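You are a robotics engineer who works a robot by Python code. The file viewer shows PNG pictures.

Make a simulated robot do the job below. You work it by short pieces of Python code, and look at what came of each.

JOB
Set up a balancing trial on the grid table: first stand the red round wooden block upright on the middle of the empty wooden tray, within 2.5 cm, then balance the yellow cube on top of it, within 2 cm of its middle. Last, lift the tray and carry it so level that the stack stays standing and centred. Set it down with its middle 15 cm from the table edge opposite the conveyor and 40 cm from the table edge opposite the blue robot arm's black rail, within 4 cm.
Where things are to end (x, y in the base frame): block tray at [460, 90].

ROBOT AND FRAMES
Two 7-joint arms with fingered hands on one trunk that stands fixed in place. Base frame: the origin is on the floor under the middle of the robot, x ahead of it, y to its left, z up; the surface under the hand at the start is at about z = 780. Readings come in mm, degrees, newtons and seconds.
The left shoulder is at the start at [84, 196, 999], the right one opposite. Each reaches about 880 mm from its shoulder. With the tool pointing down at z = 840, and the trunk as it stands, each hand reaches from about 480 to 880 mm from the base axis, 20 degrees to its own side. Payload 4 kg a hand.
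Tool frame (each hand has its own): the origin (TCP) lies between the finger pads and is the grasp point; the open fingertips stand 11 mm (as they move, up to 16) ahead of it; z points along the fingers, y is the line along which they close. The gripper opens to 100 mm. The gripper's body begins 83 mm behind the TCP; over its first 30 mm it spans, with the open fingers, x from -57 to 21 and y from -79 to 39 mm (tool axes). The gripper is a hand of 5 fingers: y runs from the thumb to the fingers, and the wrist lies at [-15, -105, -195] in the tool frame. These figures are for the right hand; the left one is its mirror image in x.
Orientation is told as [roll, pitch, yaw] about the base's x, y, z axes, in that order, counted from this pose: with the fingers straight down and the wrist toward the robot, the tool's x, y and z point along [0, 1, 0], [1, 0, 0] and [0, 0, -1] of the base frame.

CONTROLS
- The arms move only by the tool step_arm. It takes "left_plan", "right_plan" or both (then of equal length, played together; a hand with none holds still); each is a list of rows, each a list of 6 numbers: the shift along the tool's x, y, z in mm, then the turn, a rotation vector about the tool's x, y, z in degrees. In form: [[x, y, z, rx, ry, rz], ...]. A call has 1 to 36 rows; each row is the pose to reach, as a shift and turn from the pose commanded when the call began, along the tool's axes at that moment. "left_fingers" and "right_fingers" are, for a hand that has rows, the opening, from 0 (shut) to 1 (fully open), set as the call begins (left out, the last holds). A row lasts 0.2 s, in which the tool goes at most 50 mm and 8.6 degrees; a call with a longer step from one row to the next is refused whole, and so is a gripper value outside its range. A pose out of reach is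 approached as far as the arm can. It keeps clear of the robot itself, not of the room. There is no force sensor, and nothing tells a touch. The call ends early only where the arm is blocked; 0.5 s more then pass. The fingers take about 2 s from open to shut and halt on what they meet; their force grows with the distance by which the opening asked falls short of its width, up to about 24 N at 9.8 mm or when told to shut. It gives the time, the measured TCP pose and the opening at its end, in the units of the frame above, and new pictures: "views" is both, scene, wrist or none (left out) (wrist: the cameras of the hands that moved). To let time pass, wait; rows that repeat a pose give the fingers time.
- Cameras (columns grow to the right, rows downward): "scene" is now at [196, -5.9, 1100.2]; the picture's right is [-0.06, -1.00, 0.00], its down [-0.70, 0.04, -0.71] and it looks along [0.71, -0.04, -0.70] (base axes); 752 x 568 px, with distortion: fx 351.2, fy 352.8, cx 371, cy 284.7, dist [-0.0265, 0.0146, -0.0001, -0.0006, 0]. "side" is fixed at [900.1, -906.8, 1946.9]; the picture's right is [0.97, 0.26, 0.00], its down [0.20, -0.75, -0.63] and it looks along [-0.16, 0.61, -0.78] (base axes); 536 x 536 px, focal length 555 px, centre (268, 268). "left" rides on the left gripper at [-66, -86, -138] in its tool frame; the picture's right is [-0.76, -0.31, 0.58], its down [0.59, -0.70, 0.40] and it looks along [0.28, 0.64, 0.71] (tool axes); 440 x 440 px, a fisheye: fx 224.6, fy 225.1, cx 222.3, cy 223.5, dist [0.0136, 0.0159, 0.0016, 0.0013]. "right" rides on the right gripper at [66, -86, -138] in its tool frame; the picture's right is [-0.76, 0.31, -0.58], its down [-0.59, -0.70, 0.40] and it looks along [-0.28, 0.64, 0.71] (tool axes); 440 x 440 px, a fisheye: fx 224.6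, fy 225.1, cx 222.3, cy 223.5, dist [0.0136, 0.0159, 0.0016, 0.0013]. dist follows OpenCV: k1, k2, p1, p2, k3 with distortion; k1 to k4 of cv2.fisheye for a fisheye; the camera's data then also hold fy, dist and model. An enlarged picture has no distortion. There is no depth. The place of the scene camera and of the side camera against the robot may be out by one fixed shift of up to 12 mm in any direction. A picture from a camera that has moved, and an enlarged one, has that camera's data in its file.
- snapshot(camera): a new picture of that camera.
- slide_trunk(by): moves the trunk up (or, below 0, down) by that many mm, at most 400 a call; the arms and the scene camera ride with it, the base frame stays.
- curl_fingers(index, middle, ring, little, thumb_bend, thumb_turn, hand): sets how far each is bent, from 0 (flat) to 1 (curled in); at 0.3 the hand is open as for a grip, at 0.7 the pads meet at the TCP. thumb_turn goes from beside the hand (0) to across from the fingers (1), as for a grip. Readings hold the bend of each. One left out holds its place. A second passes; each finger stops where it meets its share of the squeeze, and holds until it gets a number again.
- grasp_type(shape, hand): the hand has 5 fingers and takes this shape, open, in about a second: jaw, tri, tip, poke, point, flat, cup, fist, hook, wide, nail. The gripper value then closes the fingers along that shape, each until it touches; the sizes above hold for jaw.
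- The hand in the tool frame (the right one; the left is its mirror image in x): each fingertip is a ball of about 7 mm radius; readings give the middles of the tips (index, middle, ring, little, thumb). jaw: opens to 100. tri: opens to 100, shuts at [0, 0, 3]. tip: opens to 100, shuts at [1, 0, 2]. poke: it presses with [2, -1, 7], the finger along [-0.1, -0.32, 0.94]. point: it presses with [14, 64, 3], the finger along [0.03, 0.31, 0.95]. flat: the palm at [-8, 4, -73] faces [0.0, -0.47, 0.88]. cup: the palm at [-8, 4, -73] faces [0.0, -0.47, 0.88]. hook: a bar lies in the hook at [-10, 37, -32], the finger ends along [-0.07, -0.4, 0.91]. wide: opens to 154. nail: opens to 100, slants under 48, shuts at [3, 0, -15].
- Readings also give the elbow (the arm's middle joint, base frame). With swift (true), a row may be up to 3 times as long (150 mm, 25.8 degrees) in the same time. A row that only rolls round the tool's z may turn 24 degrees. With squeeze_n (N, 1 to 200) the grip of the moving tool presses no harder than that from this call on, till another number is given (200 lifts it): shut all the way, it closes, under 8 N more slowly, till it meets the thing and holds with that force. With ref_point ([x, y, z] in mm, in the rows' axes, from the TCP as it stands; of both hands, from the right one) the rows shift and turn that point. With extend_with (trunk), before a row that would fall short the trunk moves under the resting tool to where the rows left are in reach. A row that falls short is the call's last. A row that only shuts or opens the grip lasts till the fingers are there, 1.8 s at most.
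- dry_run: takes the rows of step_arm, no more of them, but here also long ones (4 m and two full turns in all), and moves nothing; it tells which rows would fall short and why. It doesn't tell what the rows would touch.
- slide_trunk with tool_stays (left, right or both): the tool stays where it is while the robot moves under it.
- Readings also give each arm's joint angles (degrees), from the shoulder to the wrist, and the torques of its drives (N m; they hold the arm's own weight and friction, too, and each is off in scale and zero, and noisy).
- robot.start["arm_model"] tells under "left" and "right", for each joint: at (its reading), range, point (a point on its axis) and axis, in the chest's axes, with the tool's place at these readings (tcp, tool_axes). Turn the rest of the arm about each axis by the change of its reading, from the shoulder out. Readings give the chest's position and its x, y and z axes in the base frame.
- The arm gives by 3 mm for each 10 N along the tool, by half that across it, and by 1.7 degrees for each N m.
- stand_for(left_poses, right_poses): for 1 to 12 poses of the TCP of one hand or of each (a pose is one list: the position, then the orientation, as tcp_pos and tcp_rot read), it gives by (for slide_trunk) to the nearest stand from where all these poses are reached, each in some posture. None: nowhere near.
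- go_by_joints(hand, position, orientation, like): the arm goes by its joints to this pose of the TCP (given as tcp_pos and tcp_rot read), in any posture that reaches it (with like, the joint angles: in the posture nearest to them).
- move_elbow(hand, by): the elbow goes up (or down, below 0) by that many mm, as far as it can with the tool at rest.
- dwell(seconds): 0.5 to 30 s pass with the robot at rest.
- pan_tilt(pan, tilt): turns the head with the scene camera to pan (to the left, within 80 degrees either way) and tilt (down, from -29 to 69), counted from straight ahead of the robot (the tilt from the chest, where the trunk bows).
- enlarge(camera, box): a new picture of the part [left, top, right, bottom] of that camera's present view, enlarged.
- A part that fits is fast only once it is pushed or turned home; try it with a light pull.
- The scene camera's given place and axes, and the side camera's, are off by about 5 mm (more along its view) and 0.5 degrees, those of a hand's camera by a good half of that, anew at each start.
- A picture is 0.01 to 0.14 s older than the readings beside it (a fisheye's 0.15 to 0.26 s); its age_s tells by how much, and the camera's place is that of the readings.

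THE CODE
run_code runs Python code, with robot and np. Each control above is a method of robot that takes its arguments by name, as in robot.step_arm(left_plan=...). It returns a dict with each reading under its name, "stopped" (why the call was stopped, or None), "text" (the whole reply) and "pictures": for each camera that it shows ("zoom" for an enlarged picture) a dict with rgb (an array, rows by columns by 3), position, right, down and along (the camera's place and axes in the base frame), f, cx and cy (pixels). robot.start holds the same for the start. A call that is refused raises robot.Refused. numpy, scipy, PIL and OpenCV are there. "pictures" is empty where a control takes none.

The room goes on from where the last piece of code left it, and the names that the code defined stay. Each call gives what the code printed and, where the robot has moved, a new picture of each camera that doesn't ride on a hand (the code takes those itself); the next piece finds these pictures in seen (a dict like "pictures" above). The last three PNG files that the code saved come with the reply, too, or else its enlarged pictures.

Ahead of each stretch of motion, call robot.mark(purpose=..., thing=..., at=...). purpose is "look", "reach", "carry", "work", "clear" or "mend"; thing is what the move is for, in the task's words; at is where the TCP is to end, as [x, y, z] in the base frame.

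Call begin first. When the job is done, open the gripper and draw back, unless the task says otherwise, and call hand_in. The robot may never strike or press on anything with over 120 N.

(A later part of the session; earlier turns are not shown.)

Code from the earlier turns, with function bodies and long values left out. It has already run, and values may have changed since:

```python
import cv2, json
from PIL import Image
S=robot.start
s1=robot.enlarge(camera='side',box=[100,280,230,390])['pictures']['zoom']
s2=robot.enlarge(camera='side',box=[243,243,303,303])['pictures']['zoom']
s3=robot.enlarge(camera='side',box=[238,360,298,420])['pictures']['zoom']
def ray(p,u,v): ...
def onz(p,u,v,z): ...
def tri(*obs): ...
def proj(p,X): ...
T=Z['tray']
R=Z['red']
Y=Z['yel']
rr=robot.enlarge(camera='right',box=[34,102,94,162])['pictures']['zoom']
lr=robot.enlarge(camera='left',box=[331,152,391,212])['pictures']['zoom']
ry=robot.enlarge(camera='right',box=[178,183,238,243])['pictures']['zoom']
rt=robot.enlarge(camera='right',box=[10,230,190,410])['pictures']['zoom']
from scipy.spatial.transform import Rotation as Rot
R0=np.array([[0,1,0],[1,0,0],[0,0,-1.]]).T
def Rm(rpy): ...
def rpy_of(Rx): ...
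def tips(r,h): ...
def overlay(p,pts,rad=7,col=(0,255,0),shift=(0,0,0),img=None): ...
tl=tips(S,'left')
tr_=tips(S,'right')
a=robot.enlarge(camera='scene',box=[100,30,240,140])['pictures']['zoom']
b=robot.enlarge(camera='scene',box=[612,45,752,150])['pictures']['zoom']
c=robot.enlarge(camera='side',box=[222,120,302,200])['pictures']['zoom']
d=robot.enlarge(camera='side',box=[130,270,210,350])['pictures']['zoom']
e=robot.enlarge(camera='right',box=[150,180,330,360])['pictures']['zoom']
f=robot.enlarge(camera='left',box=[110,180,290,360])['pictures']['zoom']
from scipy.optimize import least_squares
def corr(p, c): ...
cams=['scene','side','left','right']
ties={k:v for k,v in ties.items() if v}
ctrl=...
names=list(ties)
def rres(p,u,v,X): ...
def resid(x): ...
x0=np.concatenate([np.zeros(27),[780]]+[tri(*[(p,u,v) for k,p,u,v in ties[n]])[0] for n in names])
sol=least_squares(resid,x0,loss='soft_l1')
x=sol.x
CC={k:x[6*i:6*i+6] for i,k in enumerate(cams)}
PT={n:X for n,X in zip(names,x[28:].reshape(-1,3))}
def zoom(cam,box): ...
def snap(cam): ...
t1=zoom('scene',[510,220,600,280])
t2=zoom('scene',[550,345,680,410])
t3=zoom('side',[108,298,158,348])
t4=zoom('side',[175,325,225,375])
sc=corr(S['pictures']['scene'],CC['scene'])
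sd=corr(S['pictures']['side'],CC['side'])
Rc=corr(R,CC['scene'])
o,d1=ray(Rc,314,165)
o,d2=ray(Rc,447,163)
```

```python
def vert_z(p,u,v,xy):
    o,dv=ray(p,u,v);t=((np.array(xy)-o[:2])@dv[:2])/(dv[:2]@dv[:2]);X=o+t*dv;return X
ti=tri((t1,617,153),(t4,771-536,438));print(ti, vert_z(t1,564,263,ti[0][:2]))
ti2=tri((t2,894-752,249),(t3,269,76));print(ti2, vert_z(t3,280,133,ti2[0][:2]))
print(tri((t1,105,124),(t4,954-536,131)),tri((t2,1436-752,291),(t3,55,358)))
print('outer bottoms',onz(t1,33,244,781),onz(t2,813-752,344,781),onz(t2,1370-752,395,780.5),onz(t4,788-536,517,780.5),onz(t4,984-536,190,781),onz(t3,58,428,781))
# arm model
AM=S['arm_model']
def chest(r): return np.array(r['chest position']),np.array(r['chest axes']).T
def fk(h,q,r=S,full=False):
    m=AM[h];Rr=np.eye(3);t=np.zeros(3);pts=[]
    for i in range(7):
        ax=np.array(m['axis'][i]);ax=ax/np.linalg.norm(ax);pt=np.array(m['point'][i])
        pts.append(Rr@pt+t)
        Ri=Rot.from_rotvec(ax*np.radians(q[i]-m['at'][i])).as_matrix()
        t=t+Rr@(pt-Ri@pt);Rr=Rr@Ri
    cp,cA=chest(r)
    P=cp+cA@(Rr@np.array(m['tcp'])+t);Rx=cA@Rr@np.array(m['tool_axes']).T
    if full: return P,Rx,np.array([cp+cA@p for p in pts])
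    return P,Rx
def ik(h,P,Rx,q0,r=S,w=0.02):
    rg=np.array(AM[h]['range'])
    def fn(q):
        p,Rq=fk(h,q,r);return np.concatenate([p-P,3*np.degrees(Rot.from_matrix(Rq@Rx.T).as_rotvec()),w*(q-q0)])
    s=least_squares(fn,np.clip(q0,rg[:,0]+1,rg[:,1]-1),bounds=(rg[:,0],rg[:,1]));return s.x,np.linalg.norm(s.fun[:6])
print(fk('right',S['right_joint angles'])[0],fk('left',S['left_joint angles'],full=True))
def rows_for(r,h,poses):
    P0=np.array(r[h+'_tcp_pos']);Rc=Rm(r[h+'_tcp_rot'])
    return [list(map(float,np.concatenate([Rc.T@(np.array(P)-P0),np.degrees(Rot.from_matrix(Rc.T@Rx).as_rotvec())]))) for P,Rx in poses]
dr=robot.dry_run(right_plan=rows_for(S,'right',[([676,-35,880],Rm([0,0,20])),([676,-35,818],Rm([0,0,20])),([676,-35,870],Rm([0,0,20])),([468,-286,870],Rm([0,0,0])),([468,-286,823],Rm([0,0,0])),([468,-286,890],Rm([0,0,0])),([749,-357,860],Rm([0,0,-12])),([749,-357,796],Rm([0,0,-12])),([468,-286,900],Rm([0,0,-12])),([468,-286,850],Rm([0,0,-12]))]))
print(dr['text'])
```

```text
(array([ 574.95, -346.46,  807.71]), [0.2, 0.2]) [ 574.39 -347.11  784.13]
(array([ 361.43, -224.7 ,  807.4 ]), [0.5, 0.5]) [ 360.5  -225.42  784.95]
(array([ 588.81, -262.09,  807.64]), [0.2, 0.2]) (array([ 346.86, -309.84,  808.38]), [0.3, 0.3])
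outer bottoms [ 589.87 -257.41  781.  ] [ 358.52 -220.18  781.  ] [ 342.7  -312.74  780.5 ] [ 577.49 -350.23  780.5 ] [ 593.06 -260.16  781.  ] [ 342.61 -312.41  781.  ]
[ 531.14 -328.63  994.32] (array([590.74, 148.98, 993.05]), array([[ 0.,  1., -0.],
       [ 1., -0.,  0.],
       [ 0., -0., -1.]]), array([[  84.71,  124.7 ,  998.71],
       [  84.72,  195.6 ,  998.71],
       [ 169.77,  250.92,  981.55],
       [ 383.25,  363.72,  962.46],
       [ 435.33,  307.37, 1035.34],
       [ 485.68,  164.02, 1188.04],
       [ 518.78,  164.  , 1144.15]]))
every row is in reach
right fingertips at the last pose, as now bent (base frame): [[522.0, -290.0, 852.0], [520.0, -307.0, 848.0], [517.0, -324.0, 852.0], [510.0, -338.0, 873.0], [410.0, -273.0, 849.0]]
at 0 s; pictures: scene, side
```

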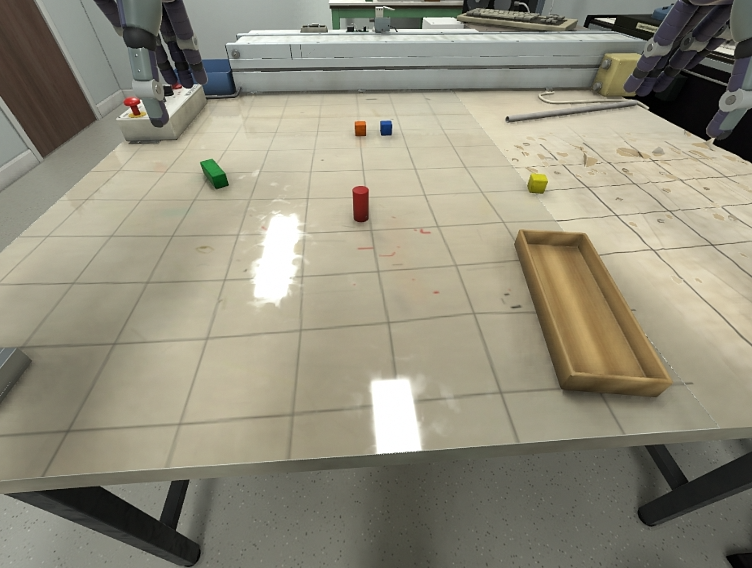

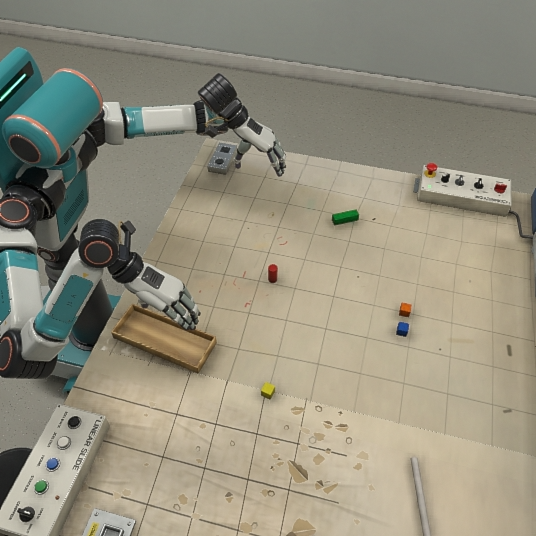

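```python
TC=np.array([468.0,-285.8]);TY=-9.2
def tray_grip(h,c,yaw,off,lean,z):
    u=np.array([np.cos(np.radians(yaw)),np.sin(np.radians(yaw)),0]);v=np.array([-u[1],u[0],0])
    Rx=Rot.from_rotvec(v*np.radians(lean)).as_matrix()@Rm([0,0,yaw+(90 if h=='right' else -90)])
    return np.array([c[0],c[1],z])+off*u,Rx
for h in('left','right'):
  for lean in(0,15):
    ps=[tray_grip(h,TC,TY,60,lean,900),tray_grip(h,TC,TY,28,lean,799),tray_grip(h,TC,TY,28,lean,840),tray_grip(h,[464,-100],TY,28,lean,840),tray_grip(h,[460,90],TY,28,lean,840),tray_grip(h,[460,90],TY,28,lean,799),tray_grip(h,[460,90],TY,60,lean,900)]
    dr=robot.dry_run(**{h+'_plan':rows_for(S,h,ps)})
    print(h,lean,dr['text'][:700])
    q=np.array(S[h+'_joint angles'])
    for P,Rx in ps:
        q,er=ik(h,P,Rx,q);print('   ',q.round(0),round(er,1),fk(h,q,full=True)[2][3].round(0))
```

```text
left 0 every row is in reach
left fingertips at the last pose, as now bent (base frame): [[505.0, 27.0, 901.0], [521.0, 22.0, 897.0], [538.0, 19.0, 901.0], [553.0, 21.0, 922.0], [529.0, 138.0, 897.0]]
    [ 92. -23. -45.  51.  70. -89. -35.] 0.0 [391.  42. 962.]
    [ 77. -18. -53.  66.  65. -84. -31.] 0.0 [381.  69. 877.]
    [ 81. -19. -50.  66.  67. -87. -29.] 0.0 [387.  63. 901.]
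    [ 71.   6. -42.  97.  75. -99. -26.] 0.0 [391. 211. 841.]
    [  63.   28.  -27.  108.   89. -107.  -36.] 0.0 [341. 345. 823.]
    [  58.   29.  -28.  109.   86. -104.  -40.] 0.0 [323. 350. 803.]
    [  74.   24.  -28.   99.   91. -111.  -35.] 0.0 [377. 323. 869.]
left 15 left hand would fall short: row 1 (row 1: joint 2 at its end (1 is at the shoulder); short by 8.0 mm and 2.0 degrees; another posture of the arm reaches the last pose; with extend_with the robot looks for a place from which the rows are in reach)
left fingertips at the last pose, as now bent (base frame): [[505.0, 27.0, 902.0], [520.0, 23.0, 894.0], [537.0, 19.0, 893.0], [557.0, 21.0, 910.0], [528.0, 138.0, 897.0]]
    [111. -23. -88.  29. 131. -79. -43.] 5.1 [ 385.   34. 1045.]
    [102. -16. -93.  47. 127. -67. -39.] 0.0 [406.  72. 996.]
    [106. -16. -91.  47. 128. -69. -37.] 0.0 [ 406.   71. 1019.]
    [107.  17. -92.  84. 127. -66. -34.] 0.0 [ 420.  269. 1024.]
    [106.  44. -91.  97. 130. -76. -46.] 0.0 [ 352.  412. 1017.]
    [103.  44. -93.  97. 127. -72. -48.] 0.0 [353. 412. 999.]
    [111.  39. -89.  86. 133. -83. -46.] 0.0 [ 368.  387. 1043.]
right 0 every row is in reach
right fingertips at the last pose, as now bent (base frame): [[521.0, 137.0, 902.0], [538.0, 136.0, 898.0], [555.0, 133.0, 902.0], [569.0, 127.0, 923.0], [509.0, 24.0, 899.0]]
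    [  66.   47.  -12.   94.   95. -113.  -43.] 0.0 [ 295. -442.  879.]
    [  45.   49.   -6.  104.   92. -104.  -48.] 0.0 [ 232. -453.  822.]
    [  51.   49.   -7.  104.   94. -108.  -44.] 0.0 [ 249. -454.  839.]
    [  59.   31.  -22.  115.   82. -104.  -22.] 0.0 [ 322. -362.  811.]
    [  67.    8.  -39.  108.   64. -100.   -9.] 0.0 [ 376. -226.  818.]
    [ 62.  10. -41. 108.  62. -96. -12.] 0.0 [ 360. -235.  795.]
    [  76.    6.  -36.   99.   69. -103.  -10.] 0.0 [ 402. -214.  866.]
right 15 every row is in reach
right fingertips at the last pose, as now bent (base frame): [[521.0, 137.0, 903.0], [537.0, 136.0, 895.0], [554.0, 134.0, 894.0], [573.0, 126.0, 911.0], [508.0, 24.0, 899.0]]
    [  75.   48.  -26.   81.  105. -115.  -39.] 0.0 [ 309. -443.  912.]
    [  57.   53.  -24.   92.  103. -104.  -45.] 0.0 [ 254. -465.  864.]
    [  62.   53.  -24.   92.  106. -108.  -41.] 0.0 [ 266. -464.  879.]
    [ 66.  36. -33. 104.  96. -99. -18.] 0.0 [ 332. -385.  849.]
    [ 73.  13. -46.  97.  82. -92.  -5.] 0.0 [ 391. -253.  851.]
    [ 69.  14. -47.  98.  80. -89.  -8.] 0.0 [ 378. -259.  829.]
    [ 81.  10. -43.  88.  86. -96.  -7.] 0.0 [ 411. -239.  897.]
at 0 s; pictures: scene, side
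```

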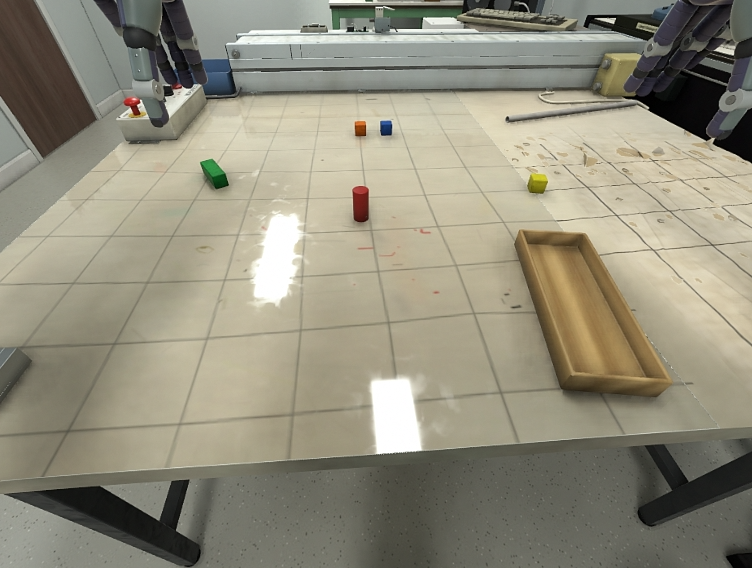

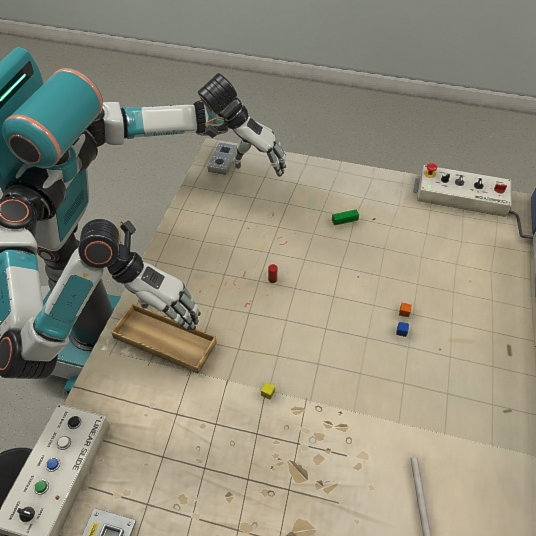

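```python
from scipy.interpolate import CubicSpline, PchipInterpolator
from scipy.spatial.transform import Slerp
CMD={'right':(np.array(S['right_tcp_pos']),Rm(S['right_tcp_rot'])),'left':(np.array(S['left_tcp_pos']),Rm(S['left_tcp_rot']))}
def path(start,wps,vmax=40,wmax=7,n=None,blend=25):
    # corner-rounded path through the waypoints, with a smooth start and stop
    Ps=[np.array(start[0],float)]+[np.array(w[0],float) for w in wps];Rs=Rot.from_matrix([start[1]]+[w[1] for w in wps])
    seg=[max(np.linalg.norm(Ps[i+1]-Ps[i]),vmax/wmax*np.degrees((Rs[i].inv()*Rs[i+1]).magnitude()),1e-3) for i in range(len(wps))]
    s=np.concatenate([[0],np.cumsum(seg)]);L=s[-1];Ps=np.array(Ps);sl=Slerp(s,Rs)
    if n is None: n=max(3,int(np.ceil(L/vmax*1.5)))
    out=[]
    for k in range(1,n+1):
        t=k/n;si=L*(3*t*t-2*t**3);bl=min(blend,si,L-si)
        ss=np.clip(si+np.linspace(-bl,bl,15),0,L)
        P=np.array([np.interp(ss,s,Ps[:,j]).mean() for j in range(3)])
        out.append((P,sl(ss).mean().as_matrix()))
    return out
def rel(h,poses):
    P0,Rc=CMD[h]
    return [list(map(float,np.concatenate([Rc.T@(np.array(P)-P0),np.degrees(Rot.from_matrix(Rc.T@Rx).as_rotvec())]))) for P,Rx in poses]
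def show(r,h='right'):
    print('t',r['time'],'stopped',r['stopped'],'| pos',r[h+'_tcp_pos'],'rot',r[h+'_tcp_rot'],'w',r[h+'_grip_width'],'| cmd',CMD[h][0].round(1),rpy_of(CMD[h][1]).round(1))
    print(' tips',r[h+'_fingertips'],'bend',r[h+'_bend']);print(' q',r[h+'_joint angles'],'tq',r[h+'_joint torques'],'elbow',r[h+'_elbow'],'chest',r['chest position'])
def play(poses,h='right',**kw):
    global last
    r=robot.step_arm(**{h+'_plan':rel(h,poses)},**kw)
    CMD[h]=poses[-1];last=r;show(r,h)
    if r['stopped']: print(r['text'])
    return r
def go(wps,h='right',vmax=40,wmax=7,n=None,blend=25,**kw):
    return play(path(CMD[h],wps,vmax,wmax,n,blend),h,**kw)
def zoom_at(cam,X,half):
    p=snap(cam);u,v=proj(p,X)[0];H,W=p['rgb'].shape[:2]
    u=np.clip(u,half,W-half);v=np.clip(v,half,H-half)
    return zoom(cam,[u-half,v-half,u+half,v+half])
RED=np.array([676.2,-34.9,830.9])
Rr=Rm([0,0,15]);G=np.array([RED[0],RED[1],822.])+Rr@np.array([2.5,0.5,0])
robot.mark(purpose='reach',thing='red round wooden block',at=G.tolist())
r=go([(G+[0,0,90],Rr),(G+[0,0,45],Rr)],blend=45,right_fingers=0.65)
w1=zoom_at('right',RED+[0,0,-10],60);w2=zoom_at('scene',RED+[0,0,10],50)
def circ(c,rad,n=16): return [np.array(c)+rad*np.array([np.cos(t),np.sin(t),0]) for t in np.linspace(0,2*np.pi,n,endpoint=False)]
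def draw(p,pts,r=None,sc=1):
    im=p['rgb'].copy()
    if r is not None: im=overlay(p,tips(r,'right'),img=im)
    im=cv2.resize(im,None,fx=sc,fy=sc,interpolation=cv2.INTER_CUBIC)
    for u,v in proj(p,np.array(pts)):
        if abs(u)<3000 and abs(v)<3000: cv2.circle(im,(int(((u+.5)*sc-.5)*8),int(((v+.5)*sc-.5)*8)),12,(0,255,255),-1,cv2.LINE_AA,3)
    return im
pts=circ(RED,12.5)+circ([RED[0],RED[1],780],12.5)+[RED]
Image.fromarray(draw(w1,pts,r,2)).save('a.png');Image.fromarray(draw(w2,pts,r)).save('b.png')
```

```text
t 3.5 stopped None | pos [674.6, -31.6, 867.6] rot [-0.1, 0.0, 14.9] w 65.7 | cmd [676.  -32.4 867. ] [ 0.  0. 15.]
 tips [[6.4, 39.7, 4.0], [-11.3, 39.7, 4.0], [-26.9, 39.7, 1.5], [-42.6, 41.2, -15.3], [0.2, -40.5, 2.6]] bend [0.44, 0.44, 0.44, 0.45, 0.44, 0.99]
 q [87.2, 22.5, -56.6, 89.6, 49.2, -88.3, 38.7] tq [14.54, 0.5, 8.17, 1.6, -0.47, 0.66, 0.19] elbow [404.9, -303.3, 930.0] chest [65.6, -0.4, 1002.8]
at 4 s; pictures: scene, side, a.png, b.png
```

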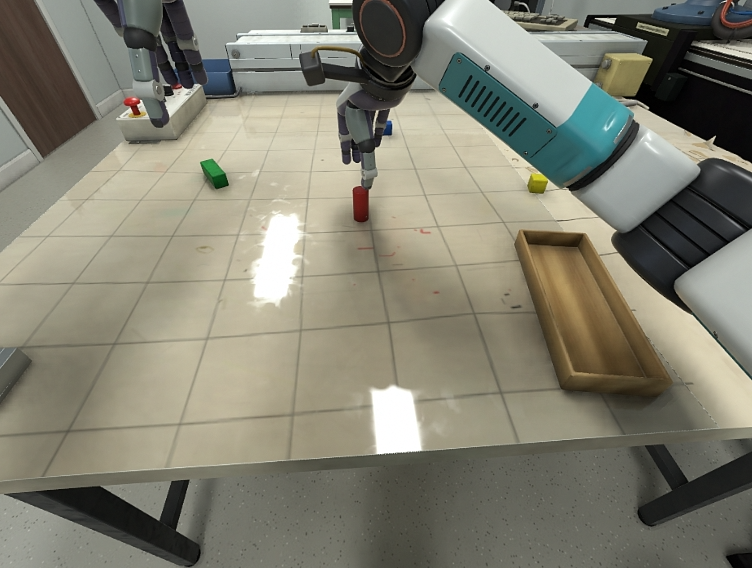

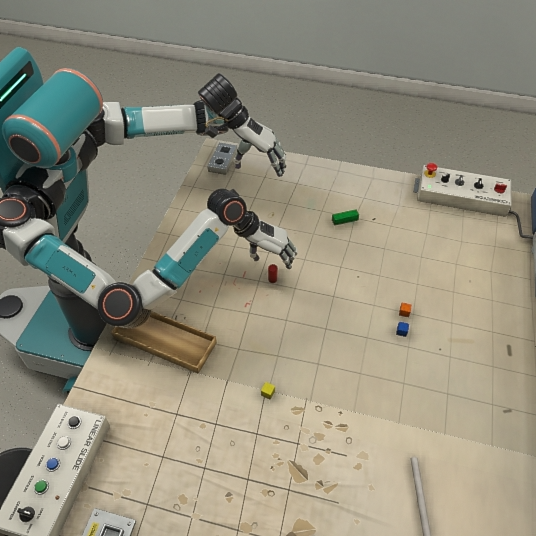

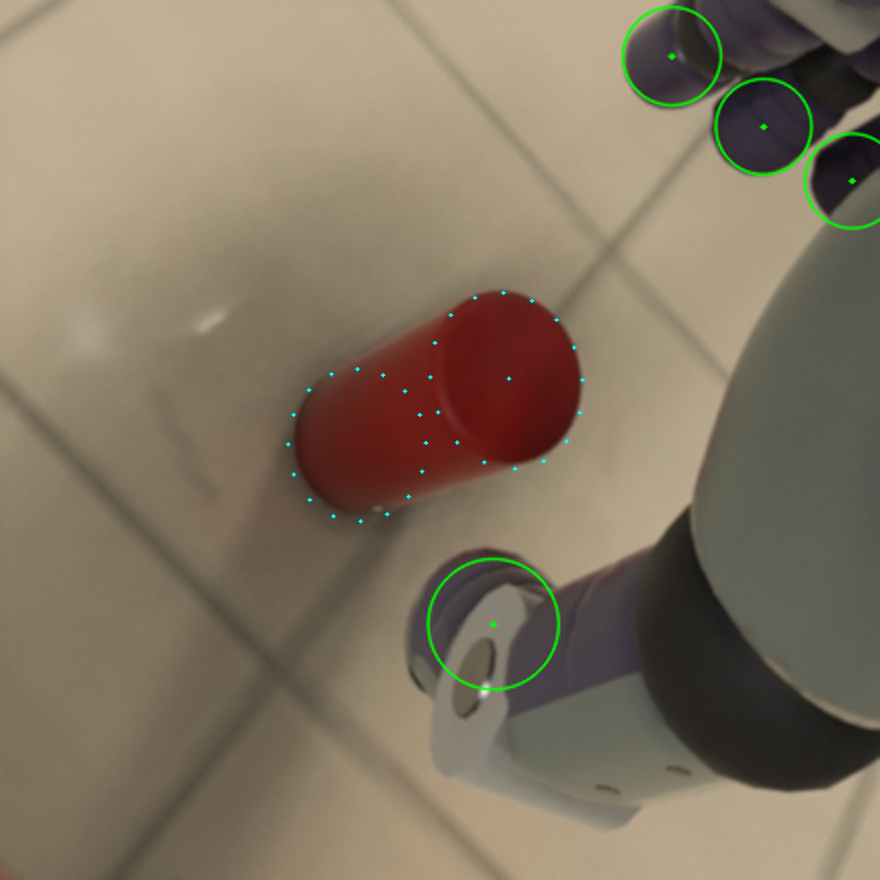

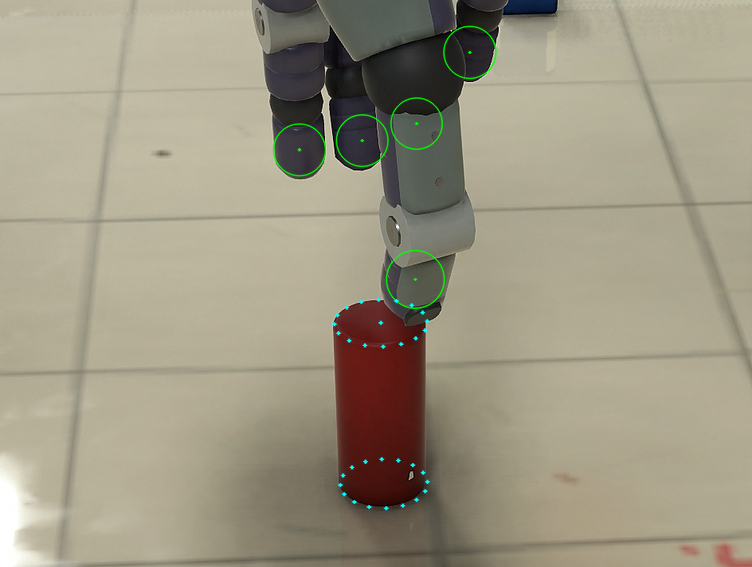

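```python
G1=G+np.array([0.8,-0.4,-2])
r=go([(G1,Rr)],n=4)
r=play([CMD['right']],right_fingers=0.0,squeeze_n=8)
w1=zoom_at('right',RED+[0,0,-10],60);w2=zoom_at('scene',RED+[0,0,-10],40);w3=zoom_at('side',RED+[0,0,-10],30)
Image.fromarray(draw(w1,pts,r,2)).save('a.png');Image.fromarray(draw(w2,pts,r)).save('b.png');Image.fromarray(draw(w3,pts,r)).save('c.png')
```

```text
t 5.2 stopped None | pos [675.5, -32.7, 820.8] rot [0.0, 0.0, 14.9] w 65.7 | cmd [676.8 -32.8 820. ] [ 0.  0. 15.]
 tips [[6.4, 39.7, 4.0], [-11.3, 39.7, 4.0], [-26.9, 39.7, 1.5], [-42.6, 41.2, -15.3], [0.2, -40.5, 2.6]] bend [0.44, 0.44, 0.44, 0.45, 0.44, 0.99]
 q [82.5, 23.4, -57.9, 90.3, 46.1, -84.3, 39.1] tq [15.17, 0.64, 8.22, 2.36, -0.37, 0.59, 0.22] elbow [392.6, -308.0, 905.5] chest [65.6, -0.5, 1002.9]
t 8.1 stopped None | pos [674.8, -31.5, 821.3] rot [0.0, 0.0, 14.9] w 18.3 | cmd [676.8 -32.8 820. ] [ 0.  0. 15.]
 tips [[6.2, 13.1, 3.1], [-10.3, 12.0, 4.1], [-27.4, 7.3, 1.1], [-42.5, 9.9, -10.8], [0.6, -20.0, 4.0]] bend [0.66, 0.66, 0.7, 0.69, 0.59, 1.0]
 q [82.5, 23.3, -57.9, 90.3, 46.1, -84.4, 39.1] tq [14.83, 1.17, 8.27, 2.35, -0.4, 0.6, 0.22] elbow [394.6, -306.5, 902.6] chest [65.6, -0.5, 1002.8]
at 8 s; pictures: scene, side, a.png, b.png, c.png
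```

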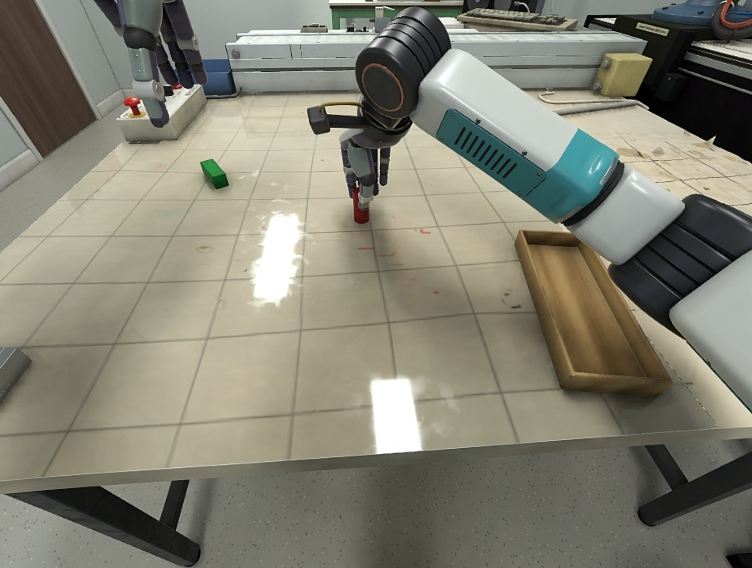

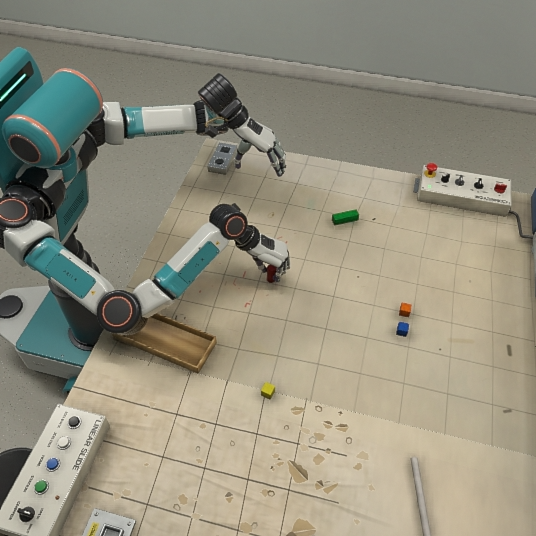

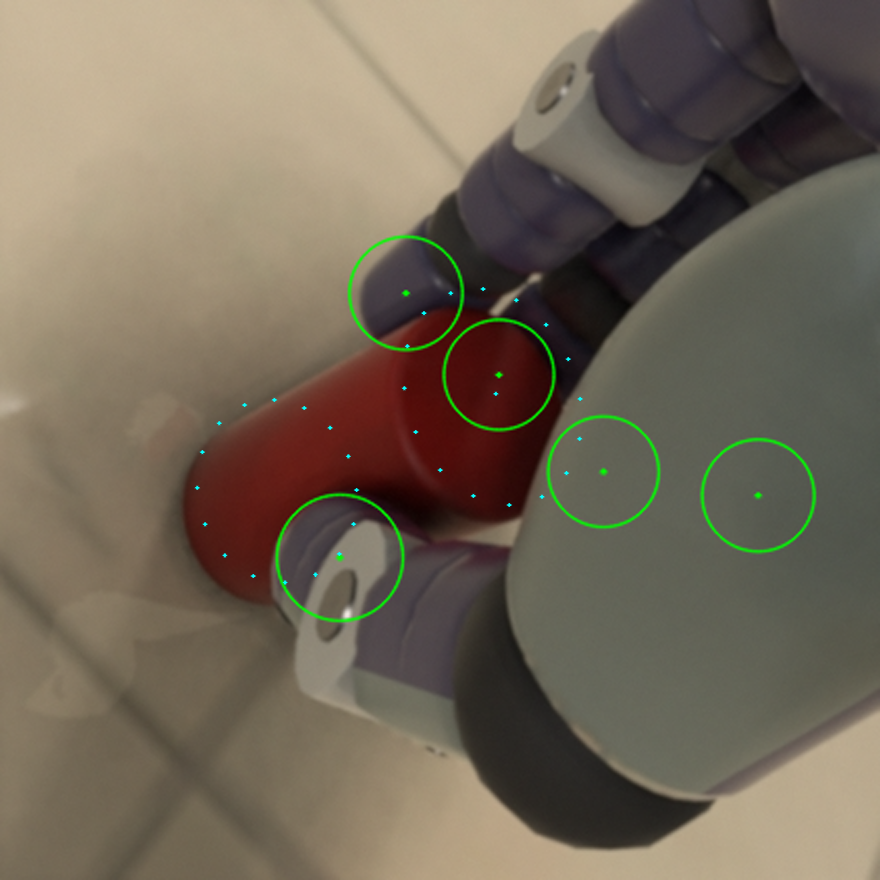

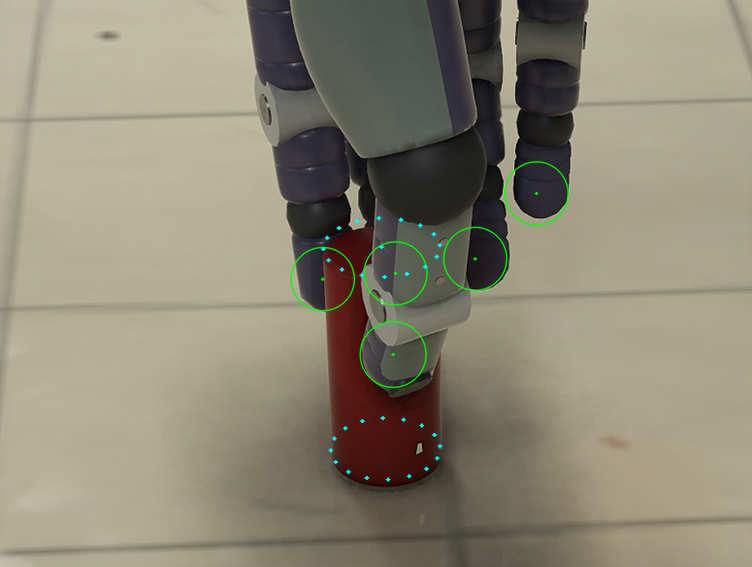

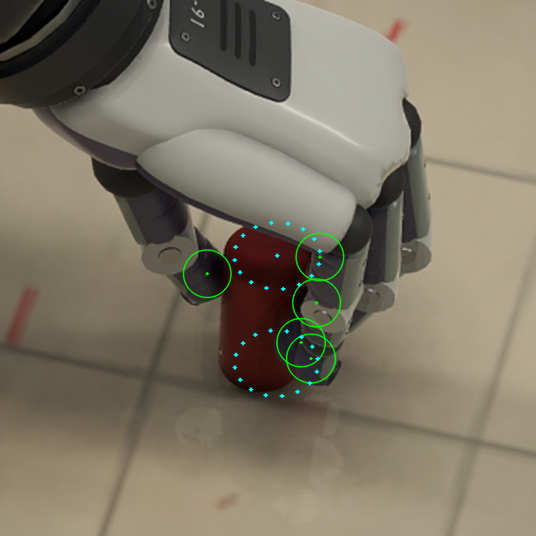

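```python
Rt=Rm([0,0,-5]);off=np.array([-2.3,-3.0,41.3])
P1=np.array([TC[0],TC[1],784.])-Rt@off
robot.mark(purpose='carry',thing='red round wooden block',at=P1.tolist())
r=go([(G1+[0,0,65],Rr),(P1+[0,0,65],Rt),(P1+[0,0,12],Rt)],blend=35)
def held(r,o): return np.array(r['right_tcp_pos'])+Rm(r['right_tcp_rot'])@np.array(o)
B=held(r,off);Tp=held(r,off-[0,0,51]);print(B,Tp)
pts=circ(B,12.5)+circ(Tp,12.5)+[[TC[0],TC[1],784]]
w1=zoom_at('right',B+[0,0,20],60);w2=zoom_at('scene',B+[0,0,20],45);w3=zoom_at('side',B+[0,0,20],30)
Image.fromarray(draw(w1,pts,None,2)).save('a.png');Image.fromarray(draw(w2,pts)).save('b.png');Image.fromarray(draw(w3,pts)).save('c.png')
```

```text
t 11.8 stopped None | pos [470.9, -282.8, 840.5] rot [0.0, 0.2, -4.8] w 14.7 | cmd [ 471.2 -283.8  837.3] [ 0.  0. -5.]
 tips [[5.9, 12.6, 2.8], [-10.7, 10.7, 3.2], [-27.4, 7.3, 1.1], [-42.5, 9.8, -12.3], [-0.5, -21.6, 2.9]] bend [0.66, 0.67, 0.7, 0.7, 0.59, 1.0]
 q [61.1, 77.7, -37.4, 137.4, 61.5, -84.9, 58.4] tq [6.26, 9.57, 7.84, 0.8, -0.55, 0.54, 0.3] elbow [168.6, -528.1, 955.1] chest [66.0, -0.6, 1002.4]
[ 467.57 -284.83  799.21] [ 467.75 -284.84  850.21]
at 12 s; pictures: scene, side, a.png, b.png, c.png
```

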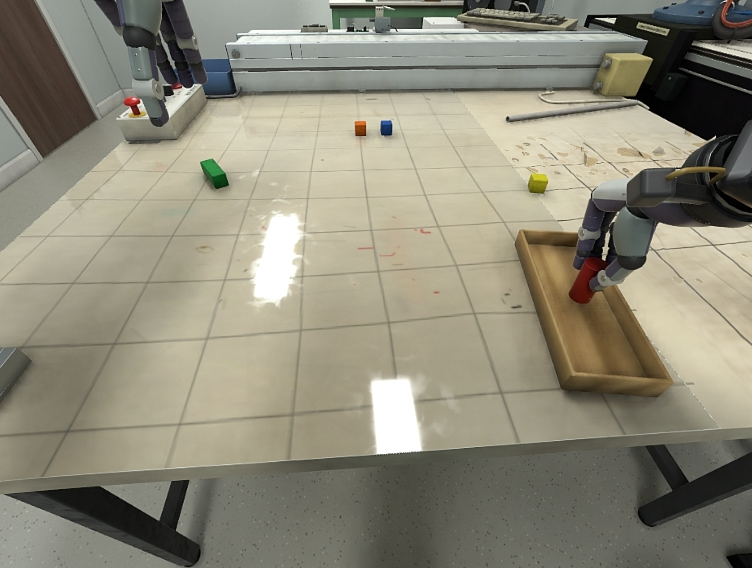

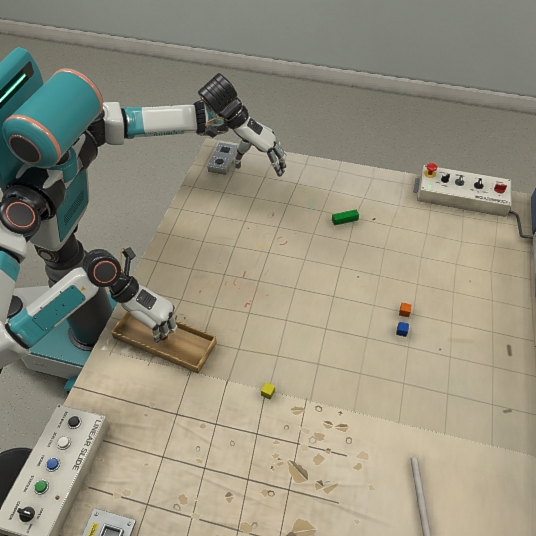

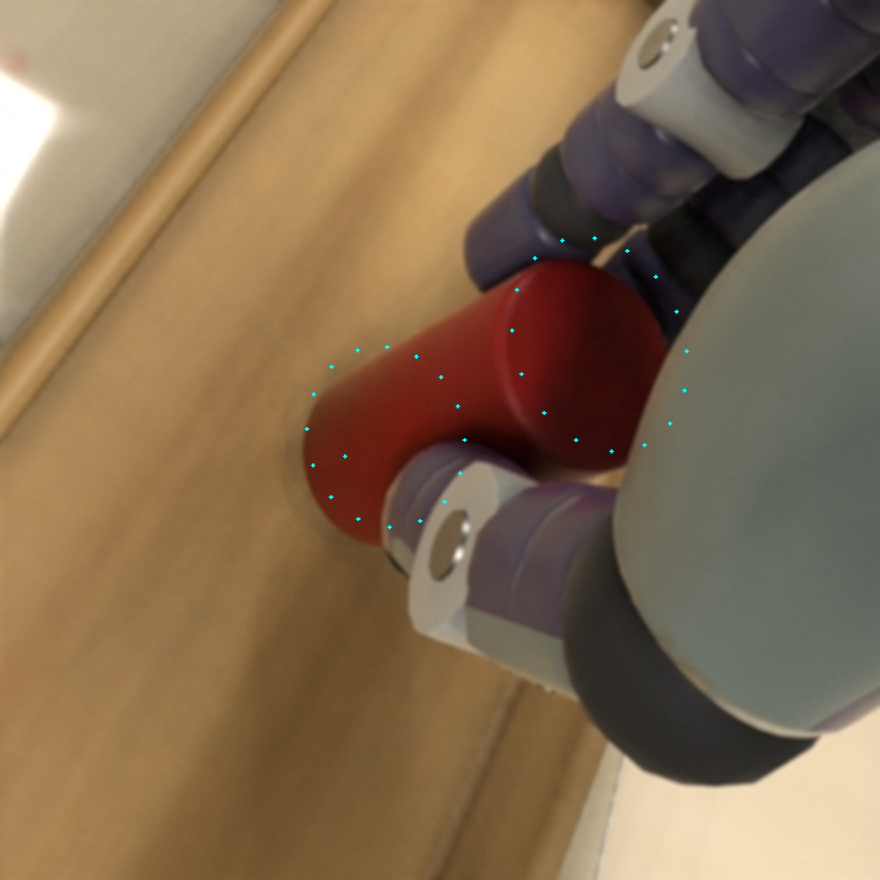

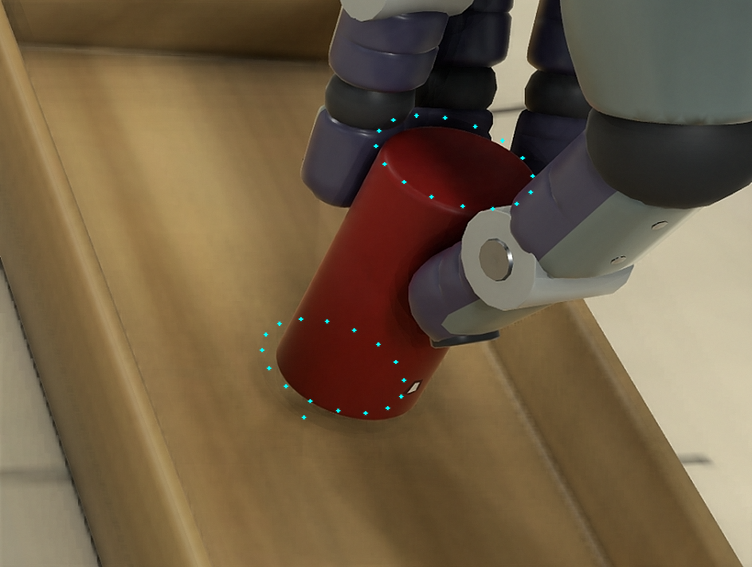

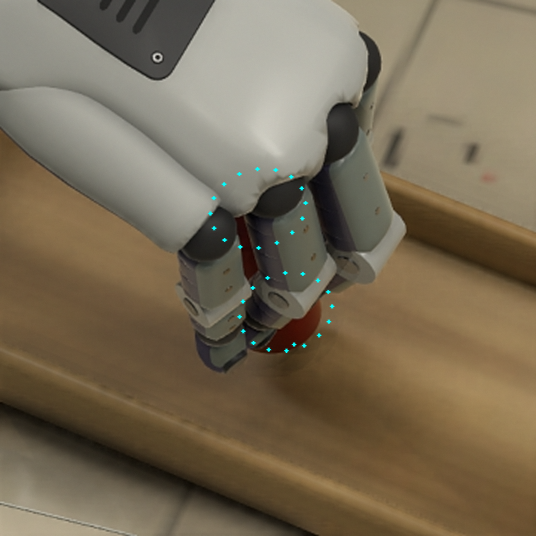

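```python
def fit_cyl(obs,x0,H=50.5,rad=12.3):
    def fn(x):
        Bc=x[:3];Rx=Rot.from_rotvec(np.radians([x[3],x[4],0])).as_matrix();ax=Rx[:,2];r=[]
        for kind,p,uvs in obs:
            for u,v in uvs:
                o,dv=ray(p,u,v)
                if kind=='side':
                    n=np.cross(dv,ax);n/=np.linalg.norm(n);r.append(abs((o-Bc)@n)-rad)
                else:
                    c=Bc+ax*(H-0.6 if kind=='top' else 0.6);X=o+dv*((c-o)@ax)/(dv@ax);r.append(np.linalg.norm(X-c)-(rad-0.3))
        return r
    s=least_squares(fn,x0);return s.x,np.abs(s.fun).max()
h2=lambda L:[(u/2,v/2) for u,v in L]
obs=[('top',w2,[(382,150),(400,132),(440,127),(490,141),(533,177),(462,208),(410,188)]),('bot',w2,[(277,355),(290,388),(330,412),(370,420),(400,414)]),('side',w2,[(292,322),(370,170),(440,357)]),
('top',w1,h2([(520,283),(565,260),(620,281),(665,342),(600,470),(530,432),(498,350)])),('bot',w1,h2([(304,450),(315,495),(345,530),(375,545),(318,402)])),('side',w1,h2([(380,354),(470,301)]))]
xc,er=fit_cyl(obs,np.array([*B,0,0]));print(xc,er)
off2=Rm(r['right_tcp_rot']).T@(xc[:3]-np.array(r['right_tcp_pos']));print(off2)
```

```text
[ 463.14 -284.11  801.12   -0.55    1.33] 1.1589464972099695
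[-1.96 -7.49 39.41]
at 12 s; pictures: none, as the robot has not moved
```

```python
off=np.array([-2.0,-6.8,40.0])
P1=np.array([TC[0],TC[1],784.])-Rt@off+np.array([0.3,-0.8,-1.2])
r=go([(P1+[0,0,5],Rt),(P1,Rt)],n=5,blend=3)
B=held(r,off);Tp=held(r,off-[0,0,51]);print(B,Tp)
pts=circ([B[0],B[1],784],12.5)+circ([B[0],B[1],835],12.5)+[[TC[0],TC[1],784]]
w1=zoom_at('right',B+[0,0,20],60);w2=zoom_at('scene',B+[0,0,20],45)
Image.fromarray(draw(w1,pts,None,2)).save('a.png');Image.fromarray(draw(w2,pts)).save('b.png')
```

```text
t 13.3 stopped None | pos [475.1, -284.7, 826.4] rot [0.0, 0.1, -4.7] w 14.8 | cmd [ 475.2 -285.2  822.8] [ 0.  0. -5.]
 tips [[5.9, 12.6, 2.8], [-10.7, 10.7, 3.2], [-27.4, 7.3, 1.1], [-42.5, 9.8, -12.3], [-0.5, -21.6, 2.9]] bend [0.66, 0.67, 0.7, 0.7, 0.59, 1.0]
 q [59.3, 77.6, -38.4, 136.8, 59.1, -83.0, 58.5] tq [5.15, 9.41, 6.55, 0.73, -0.2, 0.42, 0.25] elbow [167.4, -526.1, 951.6] chest [65.6, -0.5, 1002.4]
[ 468.09 -286.13  786.41] [ 468.18 -286.14  837.41]
at 13 s; pictures: scene, side, a.png, b.png
```

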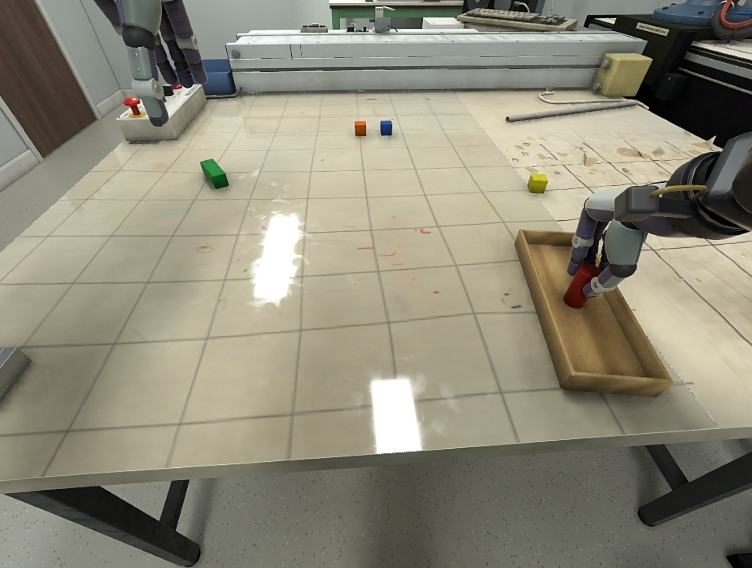

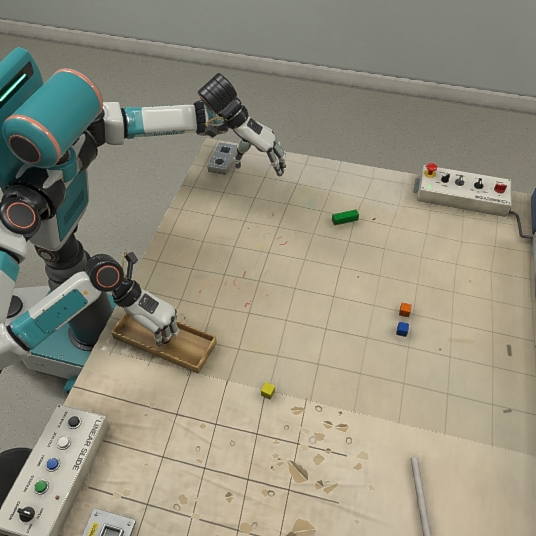

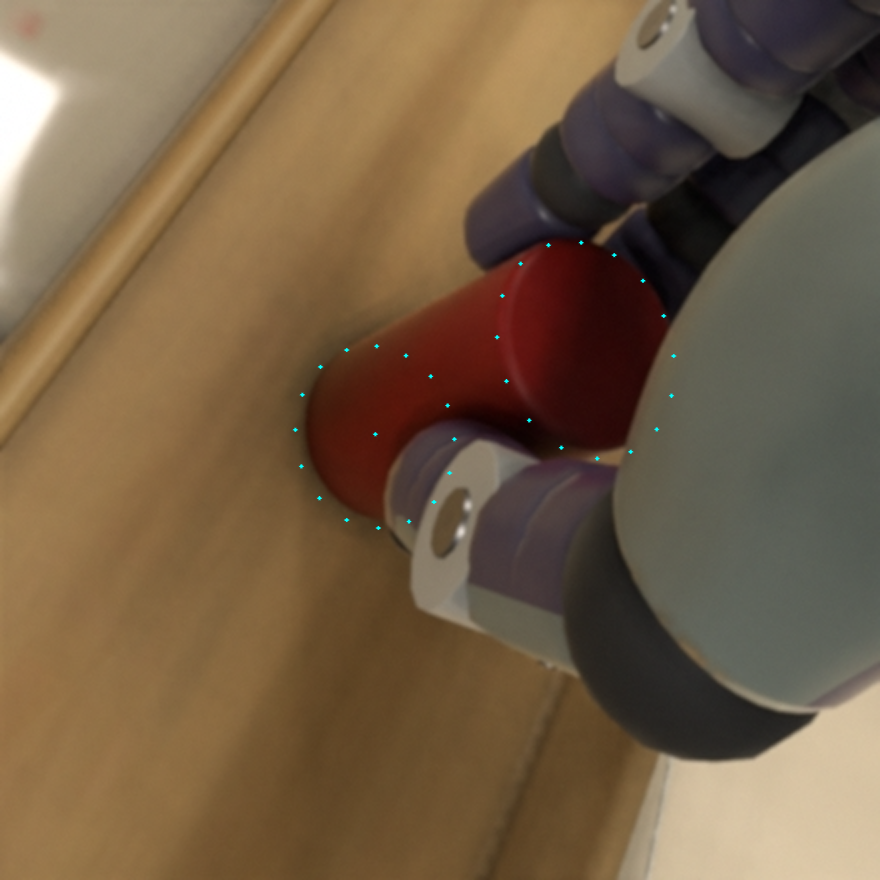

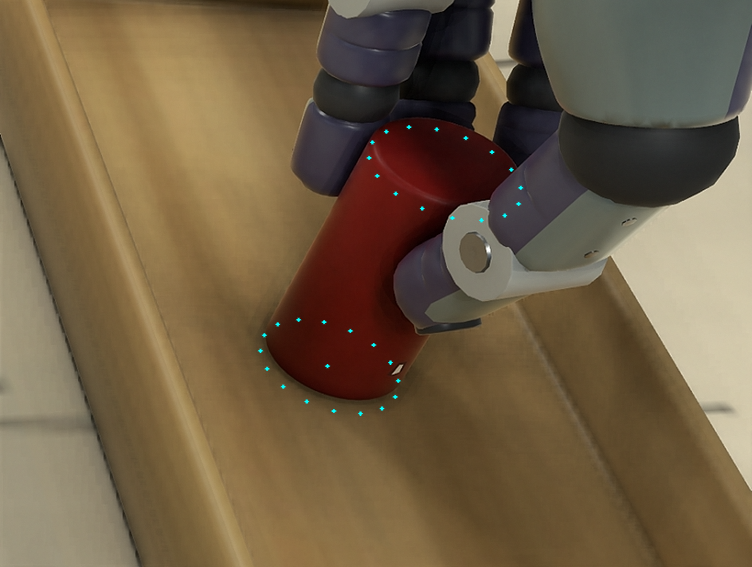

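```python
P1=P1+[0,0,-3.0]
r=go([(P1,Rt)],n=2)
w2=zoom_at('scene',B+[0,0,20],45)
Image.fromarray(draw(w2,pts)).save('b.png')
```

```text
t 14.0 stopped None | pos [475.2, -283.6, 825.1] rot [0.0, -0.2, -4.7] w 14.2 | cmd [ 475.2 -285.2  819.8] [ 0.  0. -5.]
 tips [[6.0, 10.2, 3.1], [-10.7, 10.7, 3.2], [-27.4, 7.3, 1.1], [-42.5, 9.8, -12.3], [-1.0, -21.0, 3.2]] bend [0.67, 0.66, 0.7, 0.7, 0.59, 1.0]
 q [59.1, 77.7, -38.5, 136.9, 58.9, -82.7, 58.6] tq [3.87, 9.69, 4.68, 0.81, 0.12, 0.16, 0.24] elbow [167.6, -527.2, 953.4] chest [65.4, -0.3, 1002.5]
at 14 s; pictures: scene, side, b.png
```

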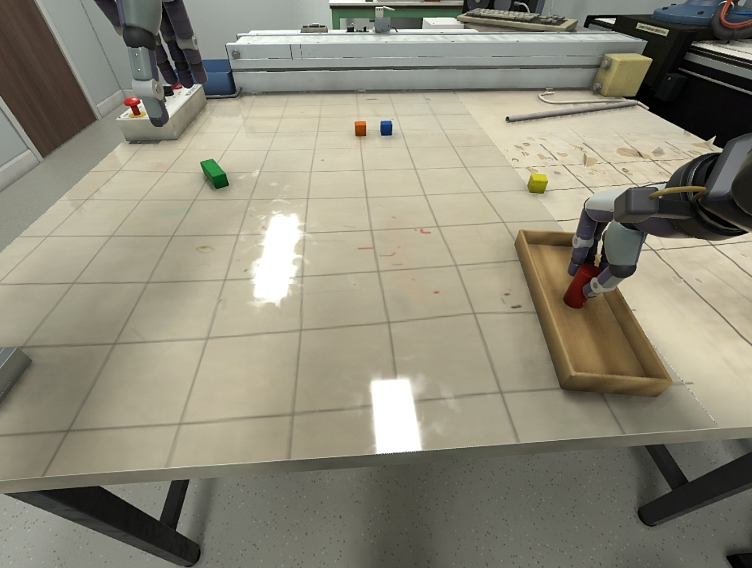

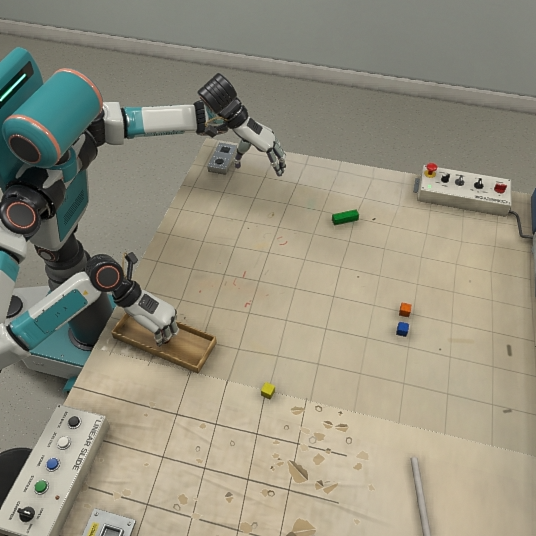

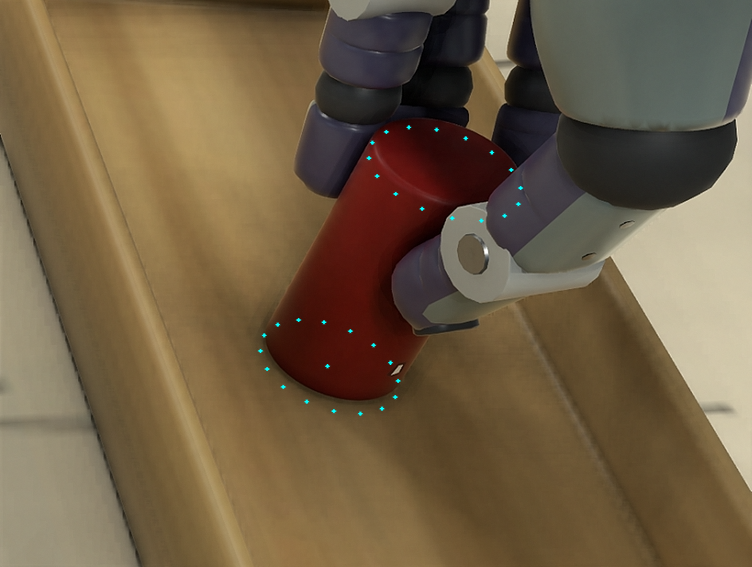

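```python
robot.mark(purpose='clear',thing='red round wooden block',at=(P1+[0,0,65]).tolist())
Pq=P1+[0,0,3.5]
r=play([(Pq,Rt)]*4,right_fingers=0.62)
w2=zoom_at('scene',B+[0,0,20],45)
Image.fromarray(draw(w2,pts)).save('b.png')
YEL=np.mean([PT[k] for k in('yFL','yFR','yNR','yNL')],0);YY=-12.5
Ry=Rm([0,0,YY]);GY=np.array([YEL[0],YEL[1],797.])+Ry@np.array([2.3,2.5,0])
if r['right_grip_width']>40 and not r['stopped']:
    robot.mark(purpose='reach',thing='yellow cube',at=GY.tolist())
    r=go([(Pq+[0,0,75],Rt),(GY+[0,0,85],Ry),(GY+[0,0,38],Ry)],blend=30)
    def cube_pts(c,yaw,s=25,zs=(0,-1)):
        Rz=Rot.from_euler('z',yaw,degrees=True).as_matrix()
        return [np.array(c)+Rz@np.array([i*s/2,j*s/2,k*s]) for i in(-1,1) for j in(-1,1) for k in zs]
    w1=zoom_at('right',YEL,55);w3=zoom_at('scene',B+[0,0,20],45)
    Image.fromarray(draw(w1,cube_pts(YEL,YY),r,2)).save('a.png');Image.fromarray(draw(w3,pts)).save('c.png')
```

```text
t 15.3 stopped None | pos [473.2, -283.4, 824.2] rot [0.1, 0.2, -4.8] w 44.8 | cmd [ 475.2 -285.2  823.3] [ 0.  0. -5.]
 tips [[4.7, 27.9, 4.6], [-10.6, 28.4, 4.6], [-26.9, 25.0, 0.6], [-43.4, 28.0, -11.5], [0.0, -33.3, 2.5]] bend [0.53, 0.53, 0.56, 0.55, 0.5, 1.0]
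 q [59.1, 77.7, -38.5, 136.9, 59.1, -82.9, 58.6] tq [6.66, 10.2, 7.65, 0.51, -0.55, 0.49, 0.23] elbow [167.6, -527.2, 953.4] chest [65.7, -0.6, 1002.4]
t 19.2 stopped None | pos [749.9, -353.1, 837.5] rot [0.1, 0.0, -12.6] w 63.4 | cmd [ 751.7 -355.2  835. ] [  0.    0.  -12.5]
 tips [[6.6, 37.8, 4.3], [-11.5, 37.4, 4.4], [-26.8, 37.6, 0.0], [-43.6, 40.3, -14.0], [-0.5, -38.6, 2.9]] bend [0.45, 0.45, 0.45, 0.45, 0.45, 1.0]
 q [83.8, 41.4, -47.5, 68.5, 47.0, -78.4, 28.0] tq [15.54, 3.67, 7.32, 2.45, -0.3, 0.73, 0.24] elbow [352.4, -405.0, 930.9] chest [65.4, 0.1, 1001.3]
at 19 s; pictures: scene, side, b.png, a.png, c.png
```

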